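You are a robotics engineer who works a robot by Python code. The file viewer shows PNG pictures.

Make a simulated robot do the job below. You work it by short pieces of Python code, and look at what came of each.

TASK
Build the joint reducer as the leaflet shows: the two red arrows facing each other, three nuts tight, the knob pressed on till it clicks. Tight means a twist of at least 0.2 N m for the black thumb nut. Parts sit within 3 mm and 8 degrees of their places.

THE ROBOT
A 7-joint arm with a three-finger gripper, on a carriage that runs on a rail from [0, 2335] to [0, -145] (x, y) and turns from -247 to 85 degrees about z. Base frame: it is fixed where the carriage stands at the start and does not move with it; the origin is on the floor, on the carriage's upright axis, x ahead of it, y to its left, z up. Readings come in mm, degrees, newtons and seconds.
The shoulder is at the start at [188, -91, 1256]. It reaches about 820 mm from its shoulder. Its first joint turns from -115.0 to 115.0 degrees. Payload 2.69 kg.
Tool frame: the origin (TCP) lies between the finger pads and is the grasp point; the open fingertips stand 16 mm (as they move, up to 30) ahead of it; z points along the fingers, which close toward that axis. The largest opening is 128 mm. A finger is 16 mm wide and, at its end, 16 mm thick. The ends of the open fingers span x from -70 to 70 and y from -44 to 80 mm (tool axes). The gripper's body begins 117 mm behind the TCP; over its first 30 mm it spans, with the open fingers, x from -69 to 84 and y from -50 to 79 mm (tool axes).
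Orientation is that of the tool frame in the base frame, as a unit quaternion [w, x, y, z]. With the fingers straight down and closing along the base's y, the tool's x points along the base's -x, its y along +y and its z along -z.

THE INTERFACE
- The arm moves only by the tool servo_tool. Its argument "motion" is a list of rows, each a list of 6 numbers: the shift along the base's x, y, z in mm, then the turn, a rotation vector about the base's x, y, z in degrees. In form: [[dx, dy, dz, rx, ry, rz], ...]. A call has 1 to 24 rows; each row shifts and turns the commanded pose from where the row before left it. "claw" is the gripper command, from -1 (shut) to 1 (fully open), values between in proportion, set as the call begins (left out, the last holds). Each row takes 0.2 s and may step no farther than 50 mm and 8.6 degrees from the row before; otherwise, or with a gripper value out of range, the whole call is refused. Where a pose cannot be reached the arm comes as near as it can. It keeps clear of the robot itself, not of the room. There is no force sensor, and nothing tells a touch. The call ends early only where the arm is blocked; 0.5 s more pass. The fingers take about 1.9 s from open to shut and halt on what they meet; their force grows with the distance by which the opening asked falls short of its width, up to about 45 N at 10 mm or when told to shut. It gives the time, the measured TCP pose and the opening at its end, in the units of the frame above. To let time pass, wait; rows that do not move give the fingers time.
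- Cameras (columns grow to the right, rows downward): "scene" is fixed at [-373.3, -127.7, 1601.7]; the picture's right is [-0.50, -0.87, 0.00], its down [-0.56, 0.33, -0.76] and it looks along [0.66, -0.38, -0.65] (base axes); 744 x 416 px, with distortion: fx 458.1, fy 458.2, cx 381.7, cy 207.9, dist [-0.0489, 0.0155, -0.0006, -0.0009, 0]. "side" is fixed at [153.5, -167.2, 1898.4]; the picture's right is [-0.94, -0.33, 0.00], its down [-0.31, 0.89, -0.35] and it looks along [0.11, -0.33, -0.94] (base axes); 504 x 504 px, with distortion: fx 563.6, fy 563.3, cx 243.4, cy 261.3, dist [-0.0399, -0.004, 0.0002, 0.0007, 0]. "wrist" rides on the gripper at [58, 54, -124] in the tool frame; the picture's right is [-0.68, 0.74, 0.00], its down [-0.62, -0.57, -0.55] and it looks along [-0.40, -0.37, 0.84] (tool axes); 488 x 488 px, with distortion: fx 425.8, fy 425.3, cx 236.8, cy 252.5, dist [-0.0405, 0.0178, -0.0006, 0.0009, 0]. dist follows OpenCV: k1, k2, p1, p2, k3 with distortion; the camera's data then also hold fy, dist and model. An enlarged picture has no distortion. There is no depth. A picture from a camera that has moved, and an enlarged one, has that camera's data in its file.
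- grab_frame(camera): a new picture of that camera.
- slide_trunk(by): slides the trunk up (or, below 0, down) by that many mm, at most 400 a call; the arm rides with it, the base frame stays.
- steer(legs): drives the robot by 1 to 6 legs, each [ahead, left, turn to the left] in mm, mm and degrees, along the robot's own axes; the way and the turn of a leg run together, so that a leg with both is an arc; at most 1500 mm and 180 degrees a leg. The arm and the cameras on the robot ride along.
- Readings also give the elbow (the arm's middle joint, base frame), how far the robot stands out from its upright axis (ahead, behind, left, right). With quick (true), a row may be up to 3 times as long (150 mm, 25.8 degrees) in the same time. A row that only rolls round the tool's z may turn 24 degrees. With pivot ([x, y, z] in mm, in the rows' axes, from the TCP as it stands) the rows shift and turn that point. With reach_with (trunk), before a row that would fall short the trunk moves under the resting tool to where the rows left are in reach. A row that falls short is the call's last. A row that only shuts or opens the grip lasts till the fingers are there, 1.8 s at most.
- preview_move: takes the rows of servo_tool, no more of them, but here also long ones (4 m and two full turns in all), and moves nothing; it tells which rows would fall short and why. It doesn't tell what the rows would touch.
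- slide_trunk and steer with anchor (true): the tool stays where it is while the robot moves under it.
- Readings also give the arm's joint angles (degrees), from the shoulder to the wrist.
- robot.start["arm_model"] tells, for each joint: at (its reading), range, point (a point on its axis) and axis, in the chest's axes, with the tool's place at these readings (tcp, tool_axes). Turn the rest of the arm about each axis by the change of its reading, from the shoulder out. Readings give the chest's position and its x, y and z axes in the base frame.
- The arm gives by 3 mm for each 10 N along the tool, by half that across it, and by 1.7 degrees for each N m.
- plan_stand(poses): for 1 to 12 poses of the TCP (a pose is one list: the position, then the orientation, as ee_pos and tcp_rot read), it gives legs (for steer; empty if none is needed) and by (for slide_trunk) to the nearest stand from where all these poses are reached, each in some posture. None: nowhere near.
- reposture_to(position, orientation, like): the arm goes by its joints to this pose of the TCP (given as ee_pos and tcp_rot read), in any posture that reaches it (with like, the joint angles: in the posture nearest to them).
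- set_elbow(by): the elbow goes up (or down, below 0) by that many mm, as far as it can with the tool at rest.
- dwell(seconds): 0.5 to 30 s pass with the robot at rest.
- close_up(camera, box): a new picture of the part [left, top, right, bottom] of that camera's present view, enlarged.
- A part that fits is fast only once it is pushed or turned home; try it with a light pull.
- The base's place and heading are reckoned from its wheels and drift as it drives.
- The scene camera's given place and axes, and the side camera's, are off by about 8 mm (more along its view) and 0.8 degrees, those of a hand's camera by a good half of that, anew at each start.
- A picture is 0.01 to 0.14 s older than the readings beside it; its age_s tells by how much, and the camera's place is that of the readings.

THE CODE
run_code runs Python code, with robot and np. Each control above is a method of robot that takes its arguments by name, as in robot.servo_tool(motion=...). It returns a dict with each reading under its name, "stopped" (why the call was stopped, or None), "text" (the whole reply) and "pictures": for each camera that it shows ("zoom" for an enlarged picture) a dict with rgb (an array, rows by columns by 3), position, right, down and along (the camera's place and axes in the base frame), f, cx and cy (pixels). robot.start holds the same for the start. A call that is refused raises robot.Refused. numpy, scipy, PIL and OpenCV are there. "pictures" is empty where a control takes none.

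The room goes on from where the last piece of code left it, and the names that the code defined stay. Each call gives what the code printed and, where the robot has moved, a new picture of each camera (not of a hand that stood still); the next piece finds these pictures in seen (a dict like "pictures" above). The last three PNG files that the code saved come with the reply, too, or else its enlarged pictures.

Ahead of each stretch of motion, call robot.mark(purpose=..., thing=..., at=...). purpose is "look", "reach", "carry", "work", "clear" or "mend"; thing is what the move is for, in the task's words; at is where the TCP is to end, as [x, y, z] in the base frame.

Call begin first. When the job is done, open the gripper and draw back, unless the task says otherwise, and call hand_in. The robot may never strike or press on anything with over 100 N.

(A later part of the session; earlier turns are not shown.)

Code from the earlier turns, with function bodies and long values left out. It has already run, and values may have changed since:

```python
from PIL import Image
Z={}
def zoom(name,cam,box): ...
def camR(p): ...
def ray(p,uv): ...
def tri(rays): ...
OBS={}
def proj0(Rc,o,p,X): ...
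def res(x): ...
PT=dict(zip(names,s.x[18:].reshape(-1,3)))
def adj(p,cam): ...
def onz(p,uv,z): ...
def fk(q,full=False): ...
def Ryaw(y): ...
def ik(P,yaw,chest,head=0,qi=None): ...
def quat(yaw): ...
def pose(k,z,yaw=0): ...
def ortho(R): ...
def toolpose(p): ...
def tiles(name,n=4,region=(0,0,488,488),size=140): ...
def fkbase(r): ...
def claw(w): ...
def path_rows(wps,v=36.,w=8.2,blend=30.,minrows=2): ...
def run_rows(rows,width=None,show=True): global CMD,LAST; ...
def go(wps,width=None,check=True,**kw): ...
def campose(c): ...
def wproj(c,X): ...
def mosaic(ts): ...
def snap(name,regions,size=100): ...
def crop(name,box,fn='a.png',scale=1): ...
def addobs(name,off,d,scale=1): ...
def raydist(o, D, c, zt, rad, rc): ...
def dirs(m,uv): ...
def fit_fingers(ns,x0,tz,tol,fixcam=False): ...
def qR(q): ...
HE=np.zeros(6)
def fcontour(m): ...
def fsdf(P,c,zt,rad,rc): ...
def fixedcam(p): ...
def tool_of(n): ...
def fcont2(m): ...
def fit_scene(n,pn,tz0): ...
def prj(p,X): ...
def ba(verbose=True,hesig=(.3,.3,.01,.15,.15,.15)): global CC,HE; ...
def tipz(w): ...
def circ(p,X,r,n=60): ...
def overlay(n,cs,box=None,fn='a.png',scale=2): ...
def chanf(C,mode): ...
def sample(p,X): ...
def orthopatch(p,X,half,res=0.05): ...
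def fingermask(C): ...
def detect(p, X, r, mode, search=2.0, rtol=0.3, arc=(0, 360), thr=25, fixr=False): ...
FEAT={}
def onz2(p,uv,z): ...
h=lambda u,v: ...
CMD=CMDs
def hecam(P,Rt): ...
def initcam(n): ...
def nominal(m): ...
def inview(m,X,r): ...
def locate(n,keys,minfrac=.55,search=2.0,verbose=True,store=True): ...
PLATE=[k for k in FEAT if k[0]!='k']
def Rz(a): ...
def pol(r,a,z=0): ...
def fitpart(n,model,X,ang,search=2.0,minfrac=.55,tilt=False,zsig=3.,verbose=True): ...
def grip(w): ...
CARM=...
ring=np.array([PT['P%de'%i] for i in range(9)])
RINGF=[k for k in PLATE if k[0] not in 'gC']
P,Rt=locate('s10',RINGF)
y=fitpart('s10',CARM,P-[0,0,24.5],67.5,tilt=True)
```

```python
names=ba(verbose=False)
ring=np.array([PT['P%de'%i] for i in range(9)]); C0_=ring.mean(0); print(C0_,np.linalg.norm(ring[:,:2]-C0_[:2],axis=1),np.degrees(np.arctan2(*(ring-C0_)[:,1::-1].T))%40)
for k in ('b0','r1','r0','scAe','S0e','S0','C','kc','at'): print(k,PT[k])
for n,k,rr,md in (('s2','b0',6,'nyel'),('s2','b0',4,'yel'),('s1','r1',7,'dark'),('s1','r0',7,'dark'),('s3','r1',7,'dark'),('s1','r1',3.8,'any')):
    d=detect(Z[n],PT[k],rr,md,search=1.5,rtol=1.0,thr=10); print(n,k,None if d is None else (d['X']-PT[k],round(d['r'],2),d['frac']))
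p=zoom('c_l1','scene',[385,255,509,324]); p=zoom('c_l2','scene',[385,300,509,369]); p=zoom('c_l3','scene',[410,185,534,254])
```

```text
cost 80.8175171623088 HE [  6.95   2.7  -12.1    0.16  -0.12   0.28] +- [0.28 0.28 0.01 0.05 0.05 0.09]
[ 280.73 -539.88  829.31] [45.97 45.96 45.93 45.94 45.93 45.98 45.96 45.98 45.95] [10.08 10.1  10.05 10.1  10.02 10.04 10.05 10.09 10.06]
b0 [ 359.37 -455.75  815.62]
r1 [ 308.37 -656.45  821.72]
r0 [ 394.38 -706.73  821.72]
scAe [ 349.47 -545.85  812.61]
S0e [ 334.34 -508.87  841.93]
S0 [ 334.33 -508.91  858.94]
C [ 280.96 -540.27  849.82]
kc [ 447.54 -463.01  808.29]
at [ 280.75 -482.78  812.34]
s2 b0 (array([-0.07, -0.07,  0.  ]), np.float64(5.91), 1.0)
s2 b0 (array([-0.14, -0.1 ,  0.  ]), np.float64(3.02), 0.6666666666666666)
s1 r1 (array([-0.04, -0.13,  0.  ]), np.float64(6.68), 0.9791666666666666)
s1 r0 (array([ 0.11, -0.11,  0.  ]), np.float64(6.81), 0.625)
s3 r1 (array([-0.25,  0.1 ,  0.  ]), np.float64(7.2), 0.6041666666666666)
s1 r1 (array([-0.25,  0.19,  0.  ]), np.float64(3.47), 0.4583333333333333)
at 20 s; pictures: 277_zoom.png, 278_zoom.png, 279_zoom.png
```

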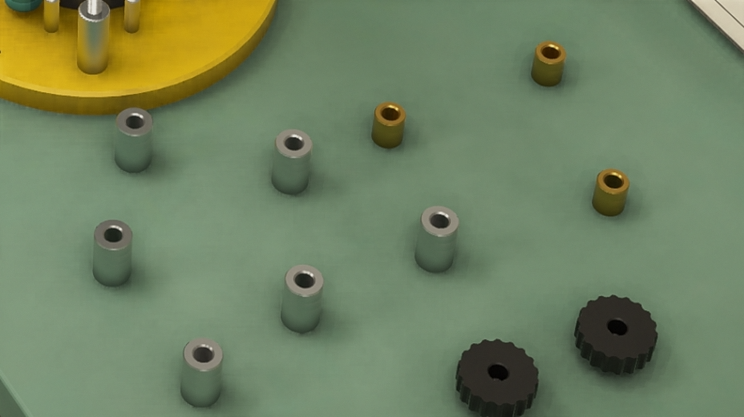

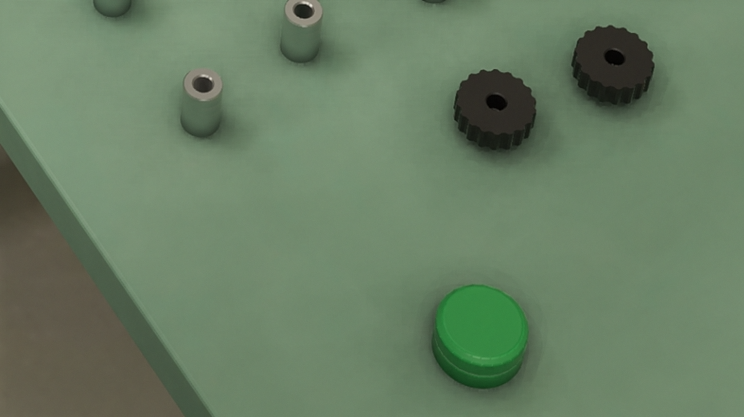

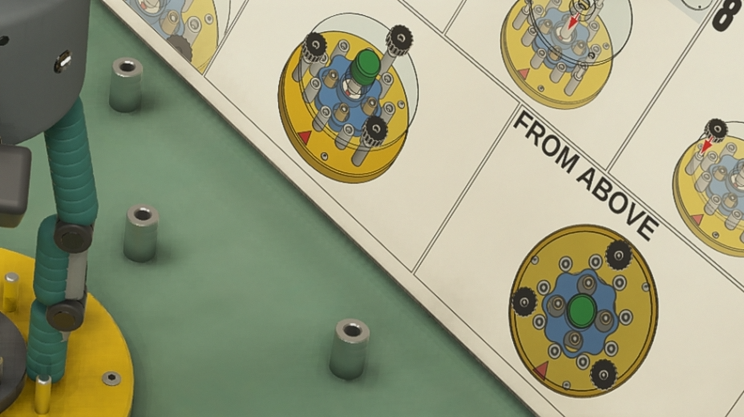

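```python
CEN=np.array([280.73,-539.88,0]); TH0=90.06; ZP=812.3; TAB=800.5
for i in range(9): PT['P%de'%i]=CEN+pol(46,TH0+40*i,829.3)
for k,a in (('S0',-60),('S1',180),('S2',60)): PT[k+'e']=CEN+pol(62,TH0+a,841.95)
for k,a in (('scA',-95),('scB',145),('scC',25)): print(k,PT[k+'e']-(CEN+pol(69,TH0+a,812.6))); PT[k+'e']=CEN+pol(69,TH0+a,812.6)
PT['Ce']=CEN+[0,0,849.3]
P,Rt=locate('s10',RINGF,store=False); yc=fitpart('s10',CARM,P-[0,0,24.5],67.5,tilt=True)
for k,uv in dict(r5=(135,121.5),r3=(294,142.5),r7=(113.5,234.5),r6=(304,279.5),r4=(439.5,220),r8=(203,353.5)).items(): X=onz2(Z['c_l1'],uv,821.7); print(k,X,PT[k]); PT[k]=X
for k,uv in dict(b1=(390,110.5),b2=(550.5,51.5),b3=(612,180)).items(): X=onz2(Z['c_l1'],uv,815.6); print(k,X,PT[k]); PT[k]=X
OBST={'post':(CEN[:2],4,850.3)}
for i in range(9): OBST['P%d'%i]=(PT['P%de'%i][:2],3,830.3)
for k in('S0','S1','S2'): OBST[k]=(PT[k+'e'][:2],6,842.8); OBST[k+'t']=(PT[k+'e'][:2],3,859)
for i in range(4): PT['K%d'%i]=CEN+pol(26,TH0+22.5+90*i,833.1); OBST['K%d'%i]=(PT['K%d'%i][:2],3,833.1)
def clearance(xy,psi,widths,ztip,skip=()):
    best=(1e9,None)
    for w in widths:
        for a in (90,210,330):
            e=pol(1,a+psi)[:2]; c=np.array(xy[:2])+e*(w/2+8); t_=np.array([-e[1],e[0]])
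            for k,(o,r_,zt) in OBST.items():
                if k in skip: continue
                if zt>ztip-1: d=np.linalg.norm(o-c)-8-r_; best=min(best,(d,k))
                if zt>ztip+24:
                    q=o-c; dx=abs(q@e-9.5)-8; dy=abs(q@t_)-10.5; d=np.hypot(max(dx,0),max(dy,0))+min(max(dx,dy),0)-r_
                    best=min(best,(max(d,ztip+32-zt if d>-4 else d),k+'-knuckle'))
    return best
def bestpsi(xy,widths,ztip,skip=(),rng=(-90,30)):
    c=[(clearance(xy,ps,widths,ztip,skip),ps) for ps in np.arange(rng[0],rng[1],1.)]; b=max(c,key=lambda a:a[0][0])
    good=[ps for (d,_),ps in c if d>min(b[0][0]-0.01,4)]; return b,good
for i in range(4):
    b,g=bestpsi(PT['K%d'%i],(12,17),826,skip=('K%d'%i,)); print('K',i,PT['K%d'%i],b,g[0],g[-1],len(g))
for i in range(4): OBST['K%d'%i]=(PT['K%d'%i][:2],6,835.3)
for i in range(9): OBST['P%d'%i]=(PT['P%de'%i][:2],7,833.5)
for i in range(9):
    b,g=bestpsi(PT['P%de'%i],(14,19),823,skip=('P%d'%i,)); print('P',i,PT['P%de'%i],b,g[0],g[-1],len(g))
for i in range(9): OBST['P%d'%i]=(PT['P%de'%i][:2],3,830.3)
```

```text
scA [-0.   -0.03  0.01]
scB [0.02 0.05 0.01]
scC [0.04 0.09 0.02]
s10 feat {'P1e': 0.8, 'P2e': 0.4, 'P3e': 0.2, 'P5e': 0.4, 'P6e': 0.6, 'P7e': 0.4, 'scBe': 0.2, 'scCe': 1.2, 'S2e': 0.8} 
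  tool [ 281.05 -540.06  844.73] -cmd [ 1.15 -0.06  0.13] rot [-0.05  0.04 -0.11] dev from reading [ 0.37  0.12  0.6  -0.09 -0.05 -0.02]
s10 9 res [0.5 0.8 0.3 0.4 4.5 0.4 0.4 0.3 0.2] pose [ 280.85 -540.14  820.35   67.91    0.17   -0.01]
r5 [ 186.77 -503.01  821.7 ] [ 186.97 -503.5   821.72]
r3 [ 148.72 -548.9   821.7 ] [ 148.63 -548.62  821.72]
r7 [ 145.25 -468.15  821.7 ] [ 149.32 -476.99  800.5 ]
r6 [  94.66 -516.24  821.7 ] [  97.   -526.88  798.86]
r4 [  92.44 -573.88  821.7 ] [  96.12 -585.76  797.71]
r8 [  85.73 -467.95  821.7 ] [  87.9  -477.19  800.48]
b1 [ 147.87 -592.68  815.6 ] [ 148.02 -592.78  815.62]
b2 [ 141.56 -664.23  815.6 ] [ 143.54 -665.14  815.62]
b3 [  79.68 -643.82  815.6 ] [  83.25 -655.67  795.6 ]
K 0 [ 270.76 -515.87  833.1 ] ((np.float64(4.718778908308048), 'P0'), np.float64(16.0)) 14.0 18.0 5
K 1 [ 256.72 -549.85  833.1 ] ((np.float64(3.162980347774104), 'P3'), np.float64(-34.0)) -34.0 -34.0 1
K 2 [ 290.7  -563.89  833.1 ] ((np.float64(1.446101495294215), 'post'), np.float64(-4.0)) -4.0 -4.0 1
K 3 [ 304.74 -529.91  833.1 ] ((np.float64(0.47379192906464596), 'S0t-knuckle'), np.float64(-32.0)) -32.0 -32.0 1
P 0 [ 280.68 -493.88  829.3 ] ((np.float64(3.155903163931381), 'K0'), np.float64(-39.0)) -39.0 -39.0 1
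P 1 [ 251.12 -504.67  829.3 ] ((np.float64(0.2405117994149748), 'P0'), np.float64(-55.0)) -55.0 -55.0 1
P 2 [ 235.42 -531.94  829.3 ] ((np.float64(0.2527977475924228), 'S2'), np.float64(-65.0)) -65.0 -65.0 1
P 3 [ 240.92 -562.92  829.3 ] ((np.float64(0.24051179941509915), 'P2'), np.float64(25.0)) 25.0 25.0 1
P 4 [ 265.04 -583.12  829.3 ] ((np.float64(0.2600846458638575), 'P5'), np.float64(15.0)) 15.0 15.0 1
P 5 [ 296.51 -583.09  829.3 ] ((np.float64(-0.44056282178790873), 'P6'), np.float64(-60.0)) -60.0 -60.0 1
P 6 [ 320.59 -562.84  829.3 ] ((np.float64(6.268523440125641), 'K2'), np.float64(-69.0)) -78.0 -62.0 17
P 7 [ 326.02 -531.84  829.3 ] ((np.float64(0.26008464586379887), 'P8'), np.float64(15.0)) 15.0 15.0 1
P 8 [ 310.26 -504.61  829.3 ] ((np.float64(0.2405117994149144), 'P7'), np.float64(-15.0)) -15.0 -15.0 1
at 20 s; pictures: none, as the robot has not moved
```

```python
import itertools
for i in range(4): OBST['K%d'%i]=(PT['K%d'%i][:2],3,833.1)
for i in range(4):
    print('K',i,[(ps,round(clearance(PT['K%d'%i],ps,(12,16.5),827.5,('K%d'%i,))[0],1),clearance(PT['K%d'%i],ps,(12,16.5),827.5,('K%d'%i,))[1]) for ps in range(-90,30,6) if clearance(PT['K%d'%i],ps,(12,16.5),827.5,('K%d'%i,))[0]>0])
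for i in range(4): OBST['K%d'%i]=(PT['K%d'%i][:2],6,835.3)
for i in range(9):
    out=[]
    for a,b in itertools.product((0,1),(0,1)):
        for j,f in (((i-1)%9,a),((i+1)%9,b)): OBST['P%d'%j]=(PT['P%de'%j][:2],7 if f else 3,833.5 if f else 830.3)
        bb,g=bestpsi(PT['P%de'%i],(14,18.5),824,skip=('P%d'%i,)); out.append('%d%d: %.1f %s @%d'%(a,b,bb[0][0],bb[0][1],bb[1]))
    for j in range(9): OBST['P%d'%j]=(PT['P%de'%j][:2],3,830.3)
    print('P',i,out)
for i in range(4): OBST['K%d'%i]=(PT['K%d'%i][:2],3,833.1)
```

```text
K 0 [(-90, np.float64(0.9), 'P1'), (0, np.float64(0.5), 'P0'), (6, np.float64(2.0), 'P0'), (12, np.float64(3.6), 'P0'), (18, np.float64(4.2), 'P1'), (24, np.float64(2.5), 'P1')]
K 1 [(-42, np.float64(1.3), 'post'), (-36, np.float64(2.8), 'post'), (-30, np.float64(2.1), 'P3'), (-24, np.float64(0.4), 'P3')]
K 2 [(-6, np.float64(1.1), 'P5'), (0, np.float64(0.6), 'post')]
K 3 [(-60, 0.5, 'S0t-knuckle'), (-54, 0.5, 'S0t-knuckle'), (-48, 0.5, 'S0t-knuckle'), (-42, 0.5, 'S0t-knuckle'), (-36, 0.5, 'S0t-knuckle'), (-30, np.float64(0.5), 'P8')]
P 0 ['00: 5.4 P1 @-30', '01: 3.2 P1 @-38', '10: 5.4 P1 @-30', '11: 3.2 P1 @-38']
P 1 ['00: 3.3 S2 @-65', '01: 2.7 S2 @-63', '10: 0.3 S2 @-55', '11: 0.3 S2 @-55']
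P 2 ['00: 3.3 P3 @-54', '01: 0.3 P3 @-64', '10: 2.7 S2 @-57', '11: 0.3 P3 @-64']
P 3 ['00: 3.3 P2 @6', '01: 2.6 P4 @16', '10: 0.5 P2 @-5', '11: 0.4 K1 @25']
P 4 ['00: 3.8 P5 @-80', '01: 1.9 K2 @-67', '10: 2.7 S1 @23', '11: 0.3 S1 @-55']
P 5 ['00: 3.6 P6 @-42', '01: 1.0 P6 @-32', '10: 1.8 P4 @-52', '11: -0.2 P6 @-40']
P 6 ['00: 6.5 post-knuckle @-70', '01: 6.5 post-knuckle @-70', '10: 6.3 P5 @-70', '11: 6.3 P5 @-70']
P 7 ['00: 3.3 S0 @25', '01: 0.3 S0 @15', '10: 2.7 S0 @23', '11: 0.3 S0 @15']
P 8 ['00: 3.3 S0 @-25', '01: 2.7 S0 @-23', '10: 0.4 S0 @-15', '11: 0.4 S0 @-15']
at 20 s; pictures: none, as the robot has not moved
```

```python
def release_lift(w,z,v=22):
    rows=[[0.]*6]+path_rows([[CMD[0],CMD[1],z,CMD[3]]],v=v); return run_rows(rows,width=w)
robot.mark(purpose='clear',thing='grey carrier disc',at=[280,-540,900])
release_lift(77,900)
robot.mark(purpose='reach',thing='first brass bushing',at=[359.4,-455.8,836])
b=PT['b0']
go([[b[0]-.5,b[1],900,-25],[b[0]-.5,b[1],858,-25]],width=30,v=30,blend=25)
m=snap('h1',[(140,110,350,320)],size=115)
P,Rt=initcam('h1'); d=detect(m,b,5.95,'nyel',search=3,rtol=.2); print(P,d['X'],d['r'],d['frac'])
crop('h1',(750,600,1850,1700),'a.png',0.8)
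xx,sel=fit_fingers(['h1'],np.r_[HE[:2],HE[3:],7.67,2.5],np.array([41.7]),1.0,fixcam=True); print(xx,xx[7]-12.1,tipz(m['w']))
```

```text
t 21.8 cmd [ 279.9 -540.   900.    20.7] err [1.2 0.1 1.4] [-0.25  0.07 -0.08] w 77.1 q [ 35.  -2.  28. 132.  -6.  24. -84.] stop None
t 24.0 cmd [ 358.87 -455.75  858.    -25.  ] err [-0.67 -0.95  0.4 ] [ 0.14  0.09 -0.18] w 29.4 q [ 14.   7.  35. 136.  -2.  10. -24.] stop None
[ 358.31 -456.64  858.07] [ 358.5  -454.64  815.62] 5.8778546283419155 0.7083333333333334
[129, 150, 147] rms 0.18224434891905197
[ 6.95  2.7   0.16 -0.12  0.28  7.67  2.5  41.59  0.16] 29.49030248316022 29.564071186209333
at 24 s; pictures: scene, wrist, side, a.png
```

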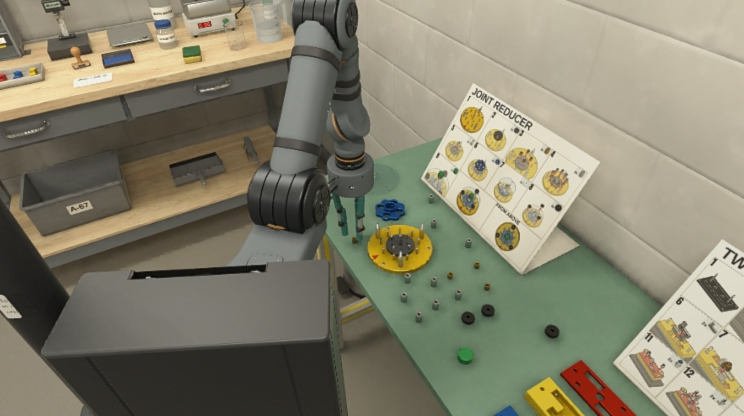

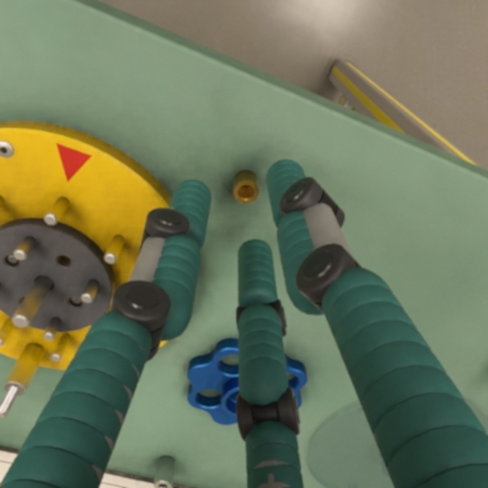

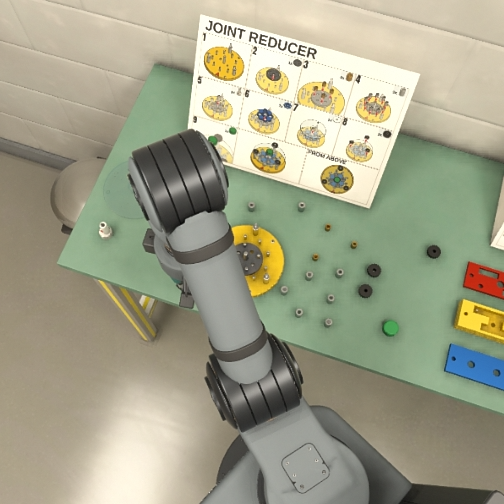

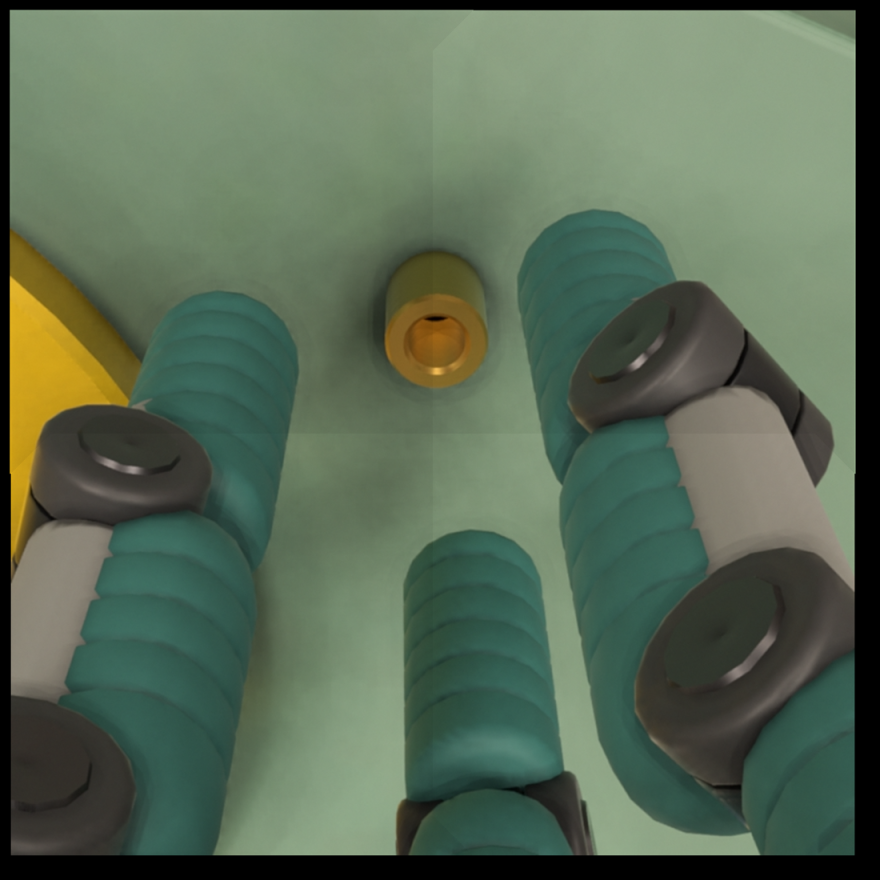

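```python
go([[CMD[0]+0.2,CMD[1]+1.8,836.2,CMD[3]]],v=12)
grip(7)
m=snap('h2',[(190,160,300,270)],size=110)
P,Rt=initcam('h2'); d=detect(m,[P[0],P[1],815.6],5.95,'nyel',search=2,rtol=.2); print(P,d and (d['X']-P,d['r'],d['frac']))
crop('h2',(1000,850,1580,1430),'a.png',1.5)
```

```text
t 25.1 cmd [ 359.07 -453.95  836.2   -25.  ] err [ 0.43 -0.15 -3.2 ] [ 0.14  0.09 -0.18] w 29.4 q [ 14.   7.  40. 136.   0.   5. -24.] stop None
t 26.1 cmd [ 359.07 -453.95  836.2   -25.  ] err [ 0.43  0.05 -3.1 ] [ 0.14  0.09 -0.18] w 11.0 q [ 14.   7.  40. 136.   0.   5. -24.] stop None
[ 359.69 -454.22  833.72] (array([  0.11,  -0.31, -18.12]), np.float64(5.011048445597335), 0.22916666666666666)
at 26 s; pictures: scene, wrist, side, a.png
```

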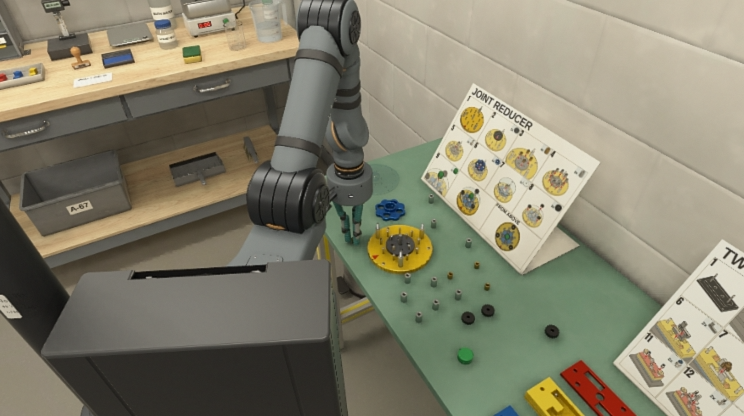

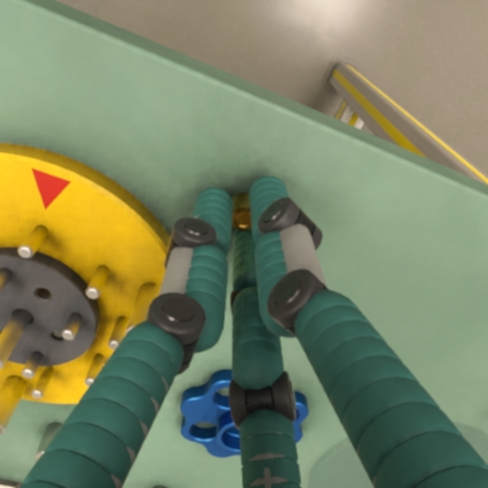

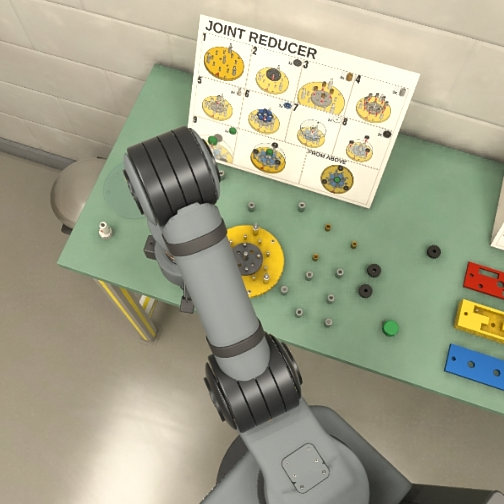

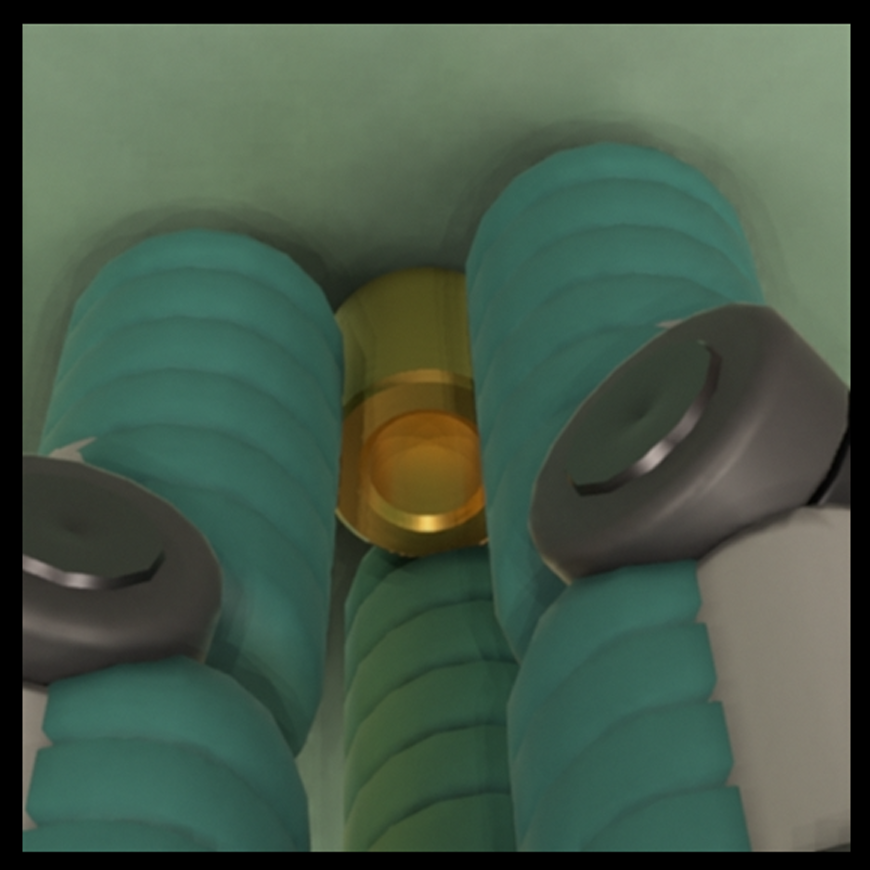

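```python
def clearance(xy,psi,widths,ztip,skip=()):
    best=(1e9,None)
    for w in widths:
        for a in (90,210,330):
            e=pol(1,a+psi)[:2]; c=np.array(xy[:2])+e*(w/2+8); t_=np.array([-e[1],e[0]])
            for k,(o,r_,zt) in OBST.items():
                if k in skip: continue
                hh=zt-ztip
                if hh>-1: best=min(best,(float(np.linalg.norm(o-c)-8-r_),k))
                if hh>24:
                    ext=10 if hh<31.5 else 9.5+np.sqrt(max(0,8**2-max(0,39.5-hh)**2)); hw=5 if hh<31.5 else 10.5
                    q=o-c; dx=abs(q@e-ext/2)-ext/2; dy=abs(q@t_)-hw; d=np.hypot(max(dx,0),max(dy,0))+min(max(dx,dy),0)-r_
                    best=min(best,(float(d),k+'-knuckle'))
    return best
for i in range(4): PT['K%d'%i]=np.r_[yc[:2],0]+pol(26,yc[3]+45+90*i,833.3); OBST['K%d'%i]=(PT['K%d'%i][:2],3,833.3); PT['K%de'%i]=PT['K%d'%i]-[0,0,.9]; FEAT['K%de'%i]=(3.05,'dark')
print(bestpsi(PT['K3'],(11,16.5),825.5,skip=('K3',))[0])
ps=bestpsi(PT['K3'],(11,16.5),825.5,skip=('K3',))[0][1]
tg=PT['K3']; robot.mark(purpose='carry',thing='first brass bushing onto a carrier pin',at=[tg[0],tg[1],853.5])
go([[CMD[0],CMD[1],908,CMD[3]],[tg[0]-.8,tg[1],908,ps],[tg[0]-.8,tg[1],874,ps]],v=28,blend=[25,14])
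m=snap('h3',[(40,10,450,330)],size=120)
P,Rt=locate('h3',RINGF+['Ce'],store=False); print('target-tool',tg-P)
crop('h3',(200,100,2400,1800),'a.png',0.6)
```

```text
((2.3560943718247342, 'S0t-knuckle'), np.float64(-54.0))
t 28.4 cmd [ 304.   -530.02  874.    -54.  ] err [ 0.5  -0.98 -1.8 ] [-0.1   0.05  0.1 ] w 11.0 q [ 21.  15.  34. 130.  -5.  18. -11.] stop None
h3 feat {'P0e': 0.4, 'P1e': 0.3, 'P2e': 0.4, 'P3e': 0.7, 'P8e': 0.4, 'scAe': 0.5, 'scBe': 0.4, 'scCe': 0.2, 'S0e': 0.1} 
  tool [ 305.42 -530.08  873.02] -cmd [ 1.42 -0.06 -0.98] rot [-0.04  0.13  0.18] dev from reading [ 1.03  0.16  0.56 -0.03  0.03 -0.01]
target-tool [ -0.62   0.06 -39.72]
at 28 s; pictures: scene, wrist, side, a.png
```

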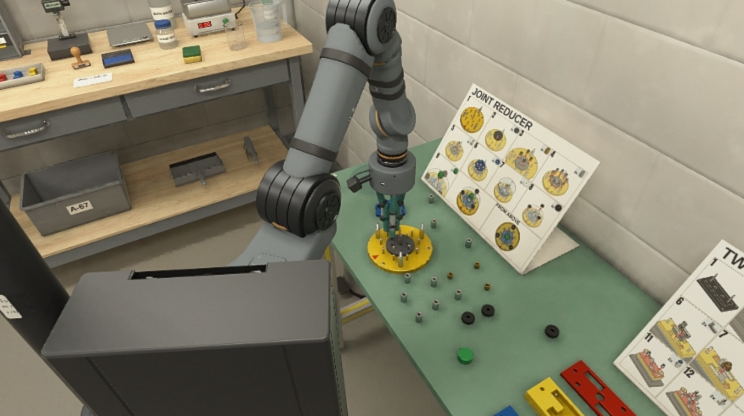

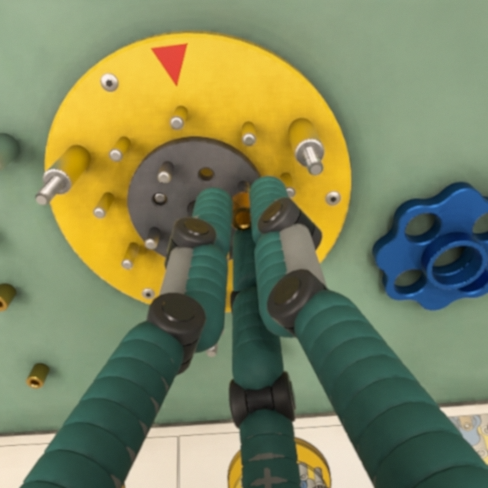

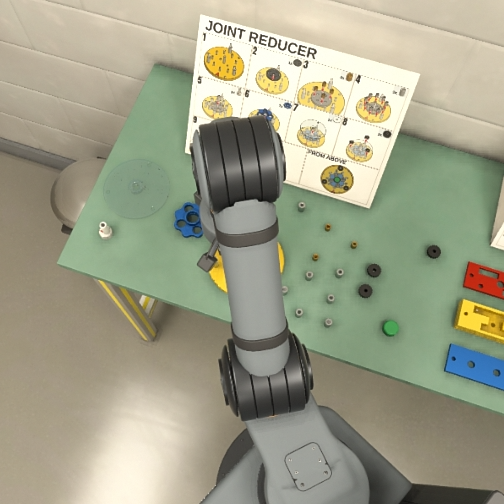

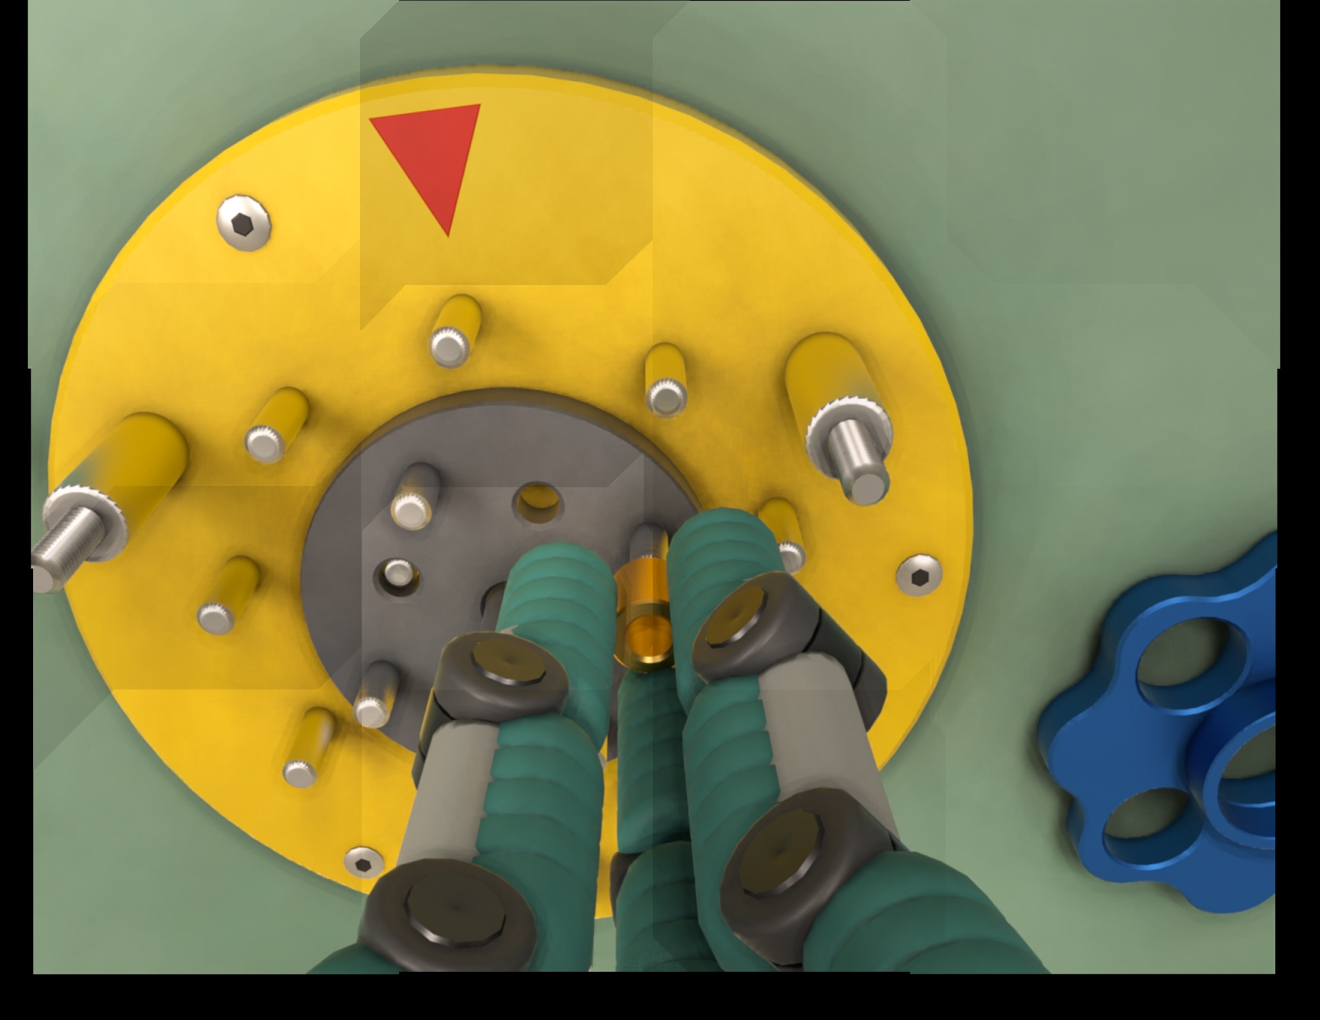

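```python
def carrier_check(n):
    for i in range(4):
        k='K%de'%i
        if inview(Z[n],PT[k],3):
            d=detect(Z[n],PT[k],3.05,'dark',search=1.2,rtol=.1)
            if d and d['frac']>.5: print(k,d['X']-PT[k],round(d['frac'],2))
carrier_check('h3')
def insert(dxy,dz,step=5.,dpsi=0.):
    n=max(2,int(np.ceil((abs(dz)-3)/step)))
    rows=[[float(dxy[0]),float(dxy[1]),-1.5,0,0,float(dpsi)]]+[[0,0,float((dz+3)/n),0,0,0]]*n+[[0,0,-1.5,0,0,0]]
    return run_rows(rows)
insert((-.6,.05),-19.2,step=4.5)
m=snap('h4',[(40,10,450,330)],size=120)
P,Rt=locate('h4',RINGF,store=False); print('target-tool',tg-P)
crop('h4',(1000,850,1580,1430),'a.png',1.5)
```

```text
K0e [ 0.17 -0.04  0.  ] 0.98
K1e [0.02 0.06 0.  ] 0.83
t 29.8 cmd [ 303.4  -529.97  854.8   -54.  ] err [ 0.   -0.73  0.  ] [-0.1   0.05  0.15] w 11.0 q [ 20.  16.  38. 130.  -4.  14. -10.] stop None
h4 feat {'P0e': 0.3, 'P1e': 0.2, 'P2e': 0.6, 'P3e': 0.5, 'P8e': 0.5, 'scAe': 0.9, 'scCe': 0.2, 'S0e': 0.1} 
  tool [ 304.95 -530.02  854.88] -cmd [ 1.55 -0.05  0.08] rot [-0.1   0.11  0.22] dev from reading [ 1.11  0.26 -0.49 -0.01  0.06  0.04]
target-tool [ -0.15   0.   -21.58]
at 30 s; pictures: scene, wrist, side, a.png
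```

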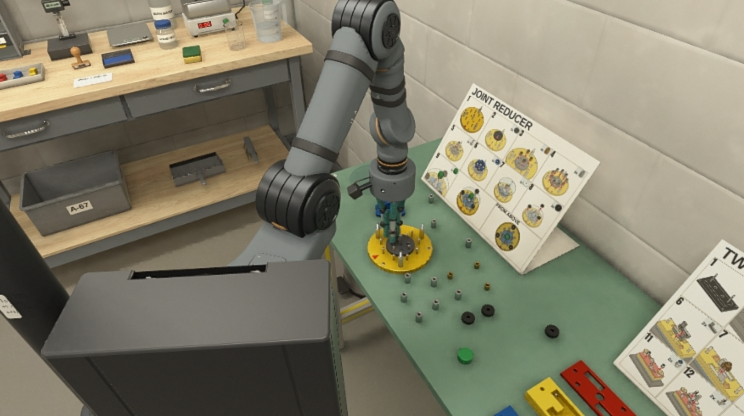

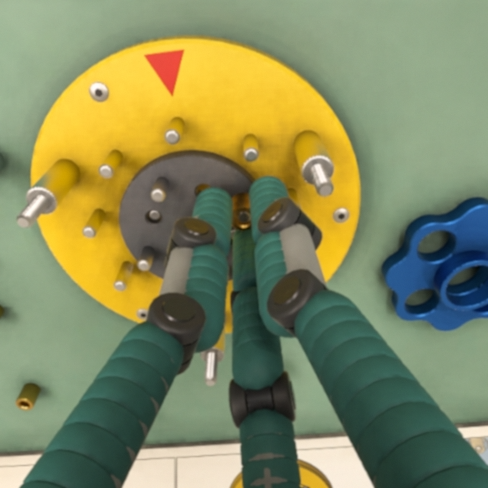

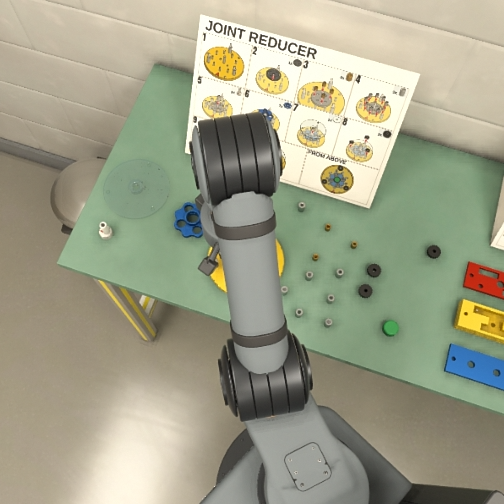

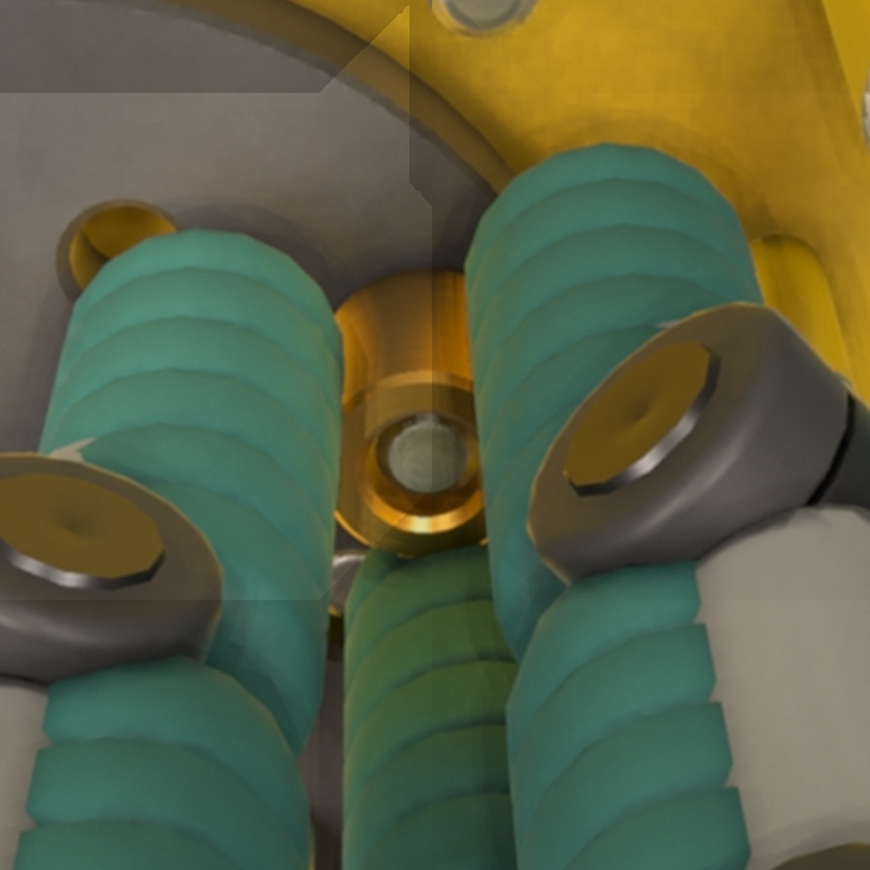

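```python
def leave_to(w,X,psi,zh,zsafe=903,v=32,off=(-1.0,0)):
    rows=[[0.]*6]+path_rows([[CMD[0],CMD[1],zsafe+12,CMD[3]],[X[0]+off[0],X[1]+off[1],zsafe+12,psi],[X[0]+off[0],X[1]+off[1],zh,psi]],v=v,blend=[22,30])
    pv=robot.preview_move(motion=rows[:24])['text']; assert 'every row is in reach' in pv,pv
    return run_rows(rows,width=w)
def look_part(n,X,kind):
    m=snap(n,[(185,120,305,240)],size=120); P,Rt=initcam(n)
    r_,md=dict(b=(5.9,'nyel'),r=(6.8,'dark'))[kind]
    d=detect(m,X,r_,md,search=3.5,rtol=.2,thr=12)
    if d is None: print('not found'); return None
    print('tool',P,'part',d['X'],'rel',d['X']-P,round(d['r'],2),round(d['frac'],2))
    overlay(n,[(d['X'],d['r'])],box=(1000,680,1600,1280),fn='a.png',scale=1); return d['X']-P
OBST['K3']=(PT['K3'][:2],6,835.5)
robot.mark(purpose='reach',thing='second brass bushing',at=[148,-593,835])
leave_to(17,PT['b1'],-34,858)
rel=look_part('h5',PT['b1'],'b')
p=zoom('c_chk','scene',[360,215,446,263]); Image.fromarray(p['rgb']).save('b.png')
```

```text
t 32.9 cmd [ 146.87 -592.68  858.    -34.  ] err [-0.27 -0.72  1.8 ] [-0.21 -0.3   0.03] w 16.6 q [ 43.  15.  36. 132.  -3.  14. -54.] stop None
tool [ 146.51 -593.05  859.57] part [ 146.78 -591.44  815.6 ] rel [  0.27   1.61 -43.97] 5.86 0.71
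at 33 s; pictures: scene, wrist, side, a.png, b.png
```

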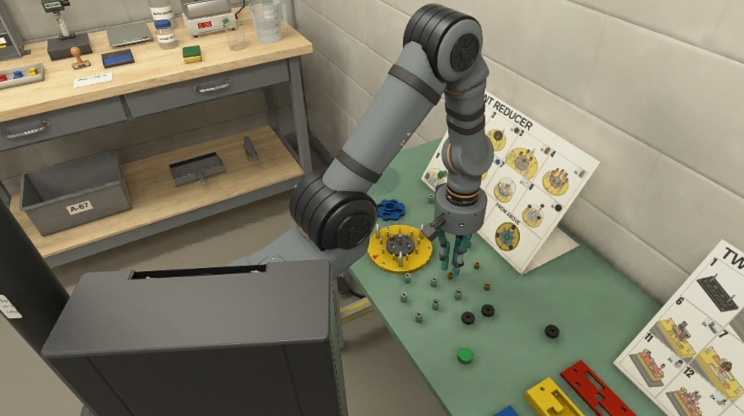

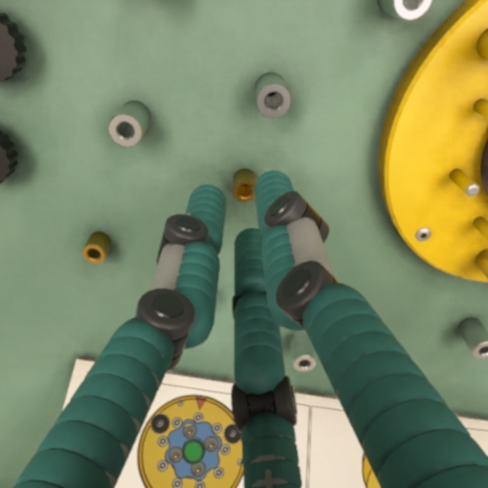

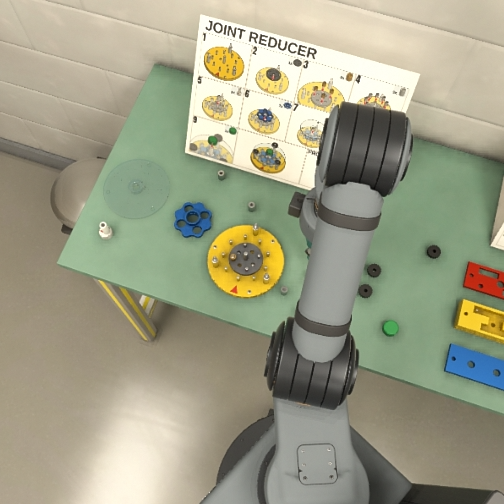

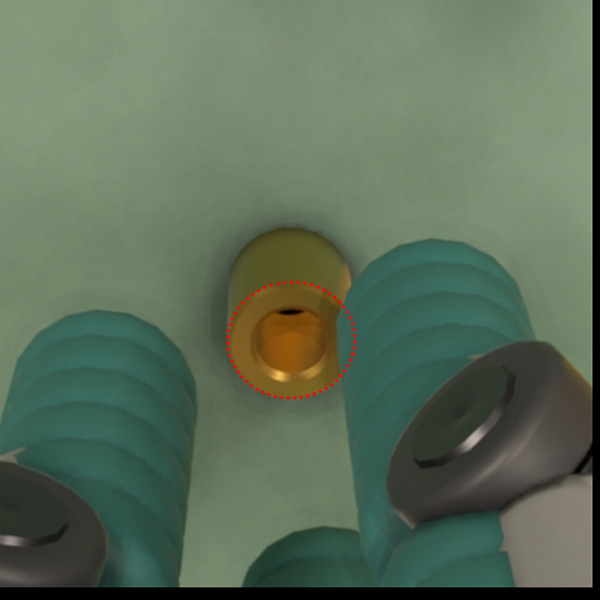

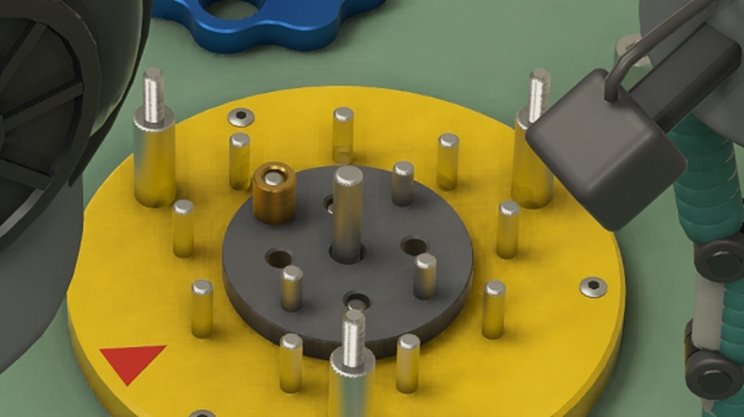

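```python
def descend_pick(rel,ztop,depth,wpre):
    # depth: how far the part's top is to stand ahead of the TCP
    dz=rel[2]+depth
    rows=[[float(rel[0])*.6,float(rel[1])*.6,-2.5,0,0,0],[float(rel[0])*.4,float(rel[1])*.4,-5,0,0,0]]
    rest=dz+7.5+3.5; n=max(1,int(np.ceil(abs(rest)/7))); rows+=[[0,0,float(rest/n),0,0,0]]*n+[[0,0,-2.5,0,0,0],[0,0,-1,0,0,0]]
    r=run_rows(rows,width=wpre)
    pw=robot.grab_frame(camera='wrist')['pictures']['wrist']; z=(toolpose(pw)[0][2]+r['ee_pos'][2])/2; print('top ahead of TCP by %.1f'%(z-ztop)); return z-ztop
def grip_carry(w,tg,psi,zh,zsafe=908,v=30,off=(-1.3,0)):
    rows=[[0.]*6]+path_rows([[CMD[0],CMD[1],zsafe+4,CMD[3]],[tg[0]+off[0],tg[1]+off[1],zsafe+4,psi],[tg[0]+off[0],tg[1]+off[1],zh,psi]],v=v,blend=[25,16])
    pv=robot.preview_move(motion=rows[:24])['text']; assert 'every row is in reach' in pv,pv
    return run_rows(rows,width=w)
def axis_top(n,r_,md,d0):
    m=Z[n]; P,Rt=tool_of(n); best=None; th=np.radians(np.arange(0,360,5))
    out=[]
    for dd in np.arange(d0-5,d0+5,.05):
        E=np.c_[np.cos(th),np.sin(th),0*th]; X=(P+Rt[:,2]*dd)+E[:,None]*(r_+np.array([-.12,.12]))[None,:,None]
        C=sample(m,X); ok=~fingermask(C).any(1); F=chanf(C,'lum'); out.append((np.abs(F[:,1]-F[:,0])[ok].clip(0,25).sum(),dd))
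    return max(out)
def hover_look(n,tg,keys=None):
    m=snap(n,[(30,10,460,340)],size=125); P,Rt=locate(n,keys or RINGF,store=False); print('target-tool',tg-P)
    crop(n,(1000,850,1580,1430),'a.png',1.2); return P,Rt
dep=descend_pick(rel,815.6,20.0,26)
tg=PT['K1']; ps=bestpsi(tg,(11,16.5),826.5,skip=('K1',))[0]; print(ps)
robot.mark(purpose='carry',thing='second brass bushing onto a carrier pin',at=[tg[0],tg[1],855])
grip_carry(7,tg,ps[1],874.5)
P,Rt=hover_look('h6',tg); carrier_check('h6')
print(axis_top('h3',4.1,'any',18),axis_top('h6',4.1,'any',dep))
```

```text
t 34.6 cmd [ 147.14 -591.07  834.03  -34.  ] err [-0.34  0.47 -0.53] [-0.07 -0.22  0.03] w 25.5 q [ 43.  15.  41. 132.  -0.   8. -53.] stop None
top ahead of TCP by 17.6
((2.80292191166682, 'post'), np.float64(-35.0))
t 37.5 cmd [ 255.6  -550.26  874.5   -35.  ] err [ 1.8  -0.14 -0.6 ] [-0.07 -0.22 -0.17] w 11.7 q [ 30.  12.  33. 133.  -3.  17. -37.] stop None
h6 feat {'P0e': 0.3, 'P1e': 0.2, 'P2e': 0.4, 'P6e': 0.3, 'P7e': 0.1, 'P8e': 0.3, 'scAe': 0.5, 'scCe': 0.2, 'S0e': 1.0, 'S2e': 1.0} 
  tool [ 257.11 -550.39  875.03] -cmd [ 1.51 -0.13  0.53] rot [ 0.07 -0.22 -0.12] dev from reading [0.34 0.03 1.29 0.   0.01 0.03]
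target-tool [ -0.21   0.13 -41.73]
K0e [-0.15 -0.05  0.  ] 0.88
K3e [ 0.09 -0.18  0.  ] 0.52
(np.float64(625.7277772045774), np.float64(19.750000000000096)) (np.float64(588.3637138888453), np.float64(17.991751716294))
at 38 s; pictures: scene, wrist, side, a.png
```

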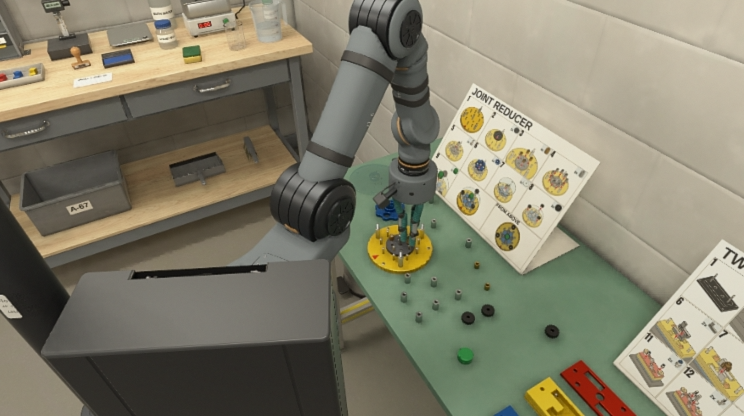

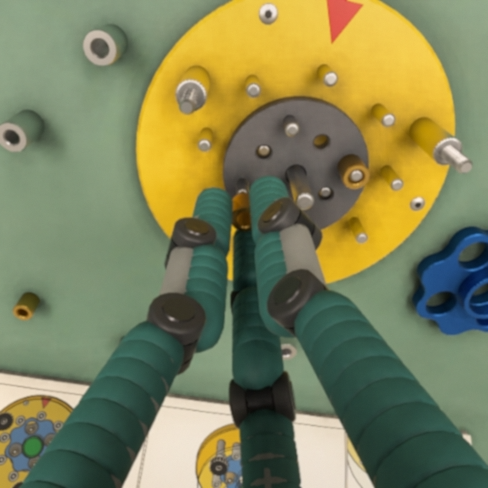

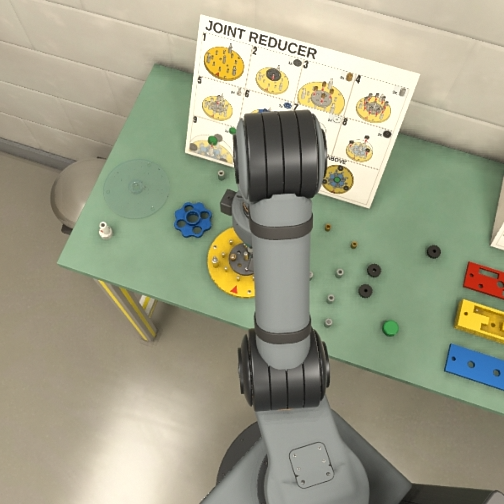

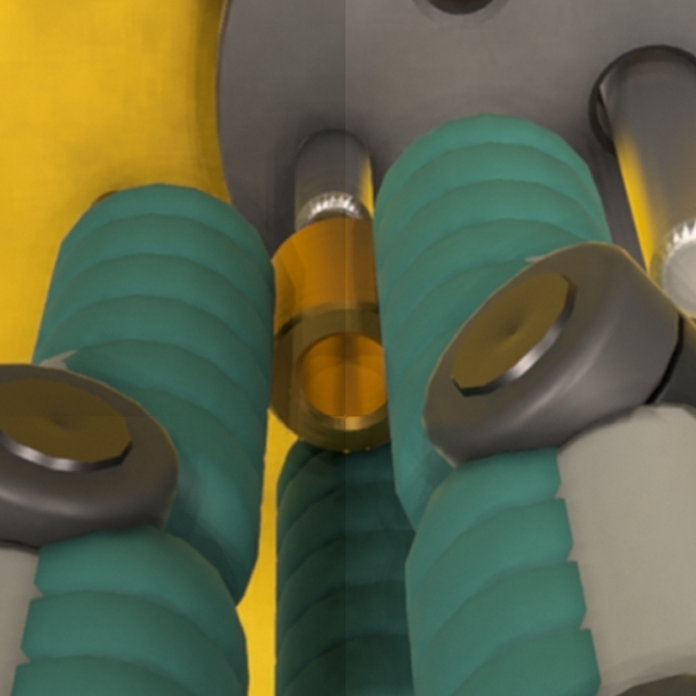

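```python
def seat_look(n,tg,keys=None):
    m=snap(n,[(30,10,460,340)],size=125); P,Rt=locate(n,keys or RINGF,store=False); print('target-tool',tg-P)
    crop(n,(900,750,1680,1530),'a.png',1.0); return P,Rt
insert((tg-P)[:2],835.8+17.6-P[2],step=4.5)
P,Rt=seat_look('h7',tg)
```

```text
t 39.2 cmd [ 255.39 -550.13  852.87  -35.  ] err [0.81 0.23 1.33] [ 0.04 -0.25 -0.17] w 11.7 q [ 29.  13.  37. 133.  -1.  12. -37.] stop None
h7 feat {'P0e': 0.5, 'P1e': 0.7, 'P2e': 0.3, 'P6e': 0.6, 'P7e': 0.3, 'P8e': 0.5, 'scAe': 0.6, 'scCe': 0.3, 'S2e': 0.8} 
  tool [ 256.37 -549.83  853.19] -cmd [0.98 0.3  0.32] rot [ 0.09 -0.31 -0.11] dev from reading [ 0.24 -0.34 -0.72 -0.04  0.   -0.06]
target-tool [  0.53  -0.43 -19.89]
at 39 s; pictures: scene, wrist, side, a.png
```

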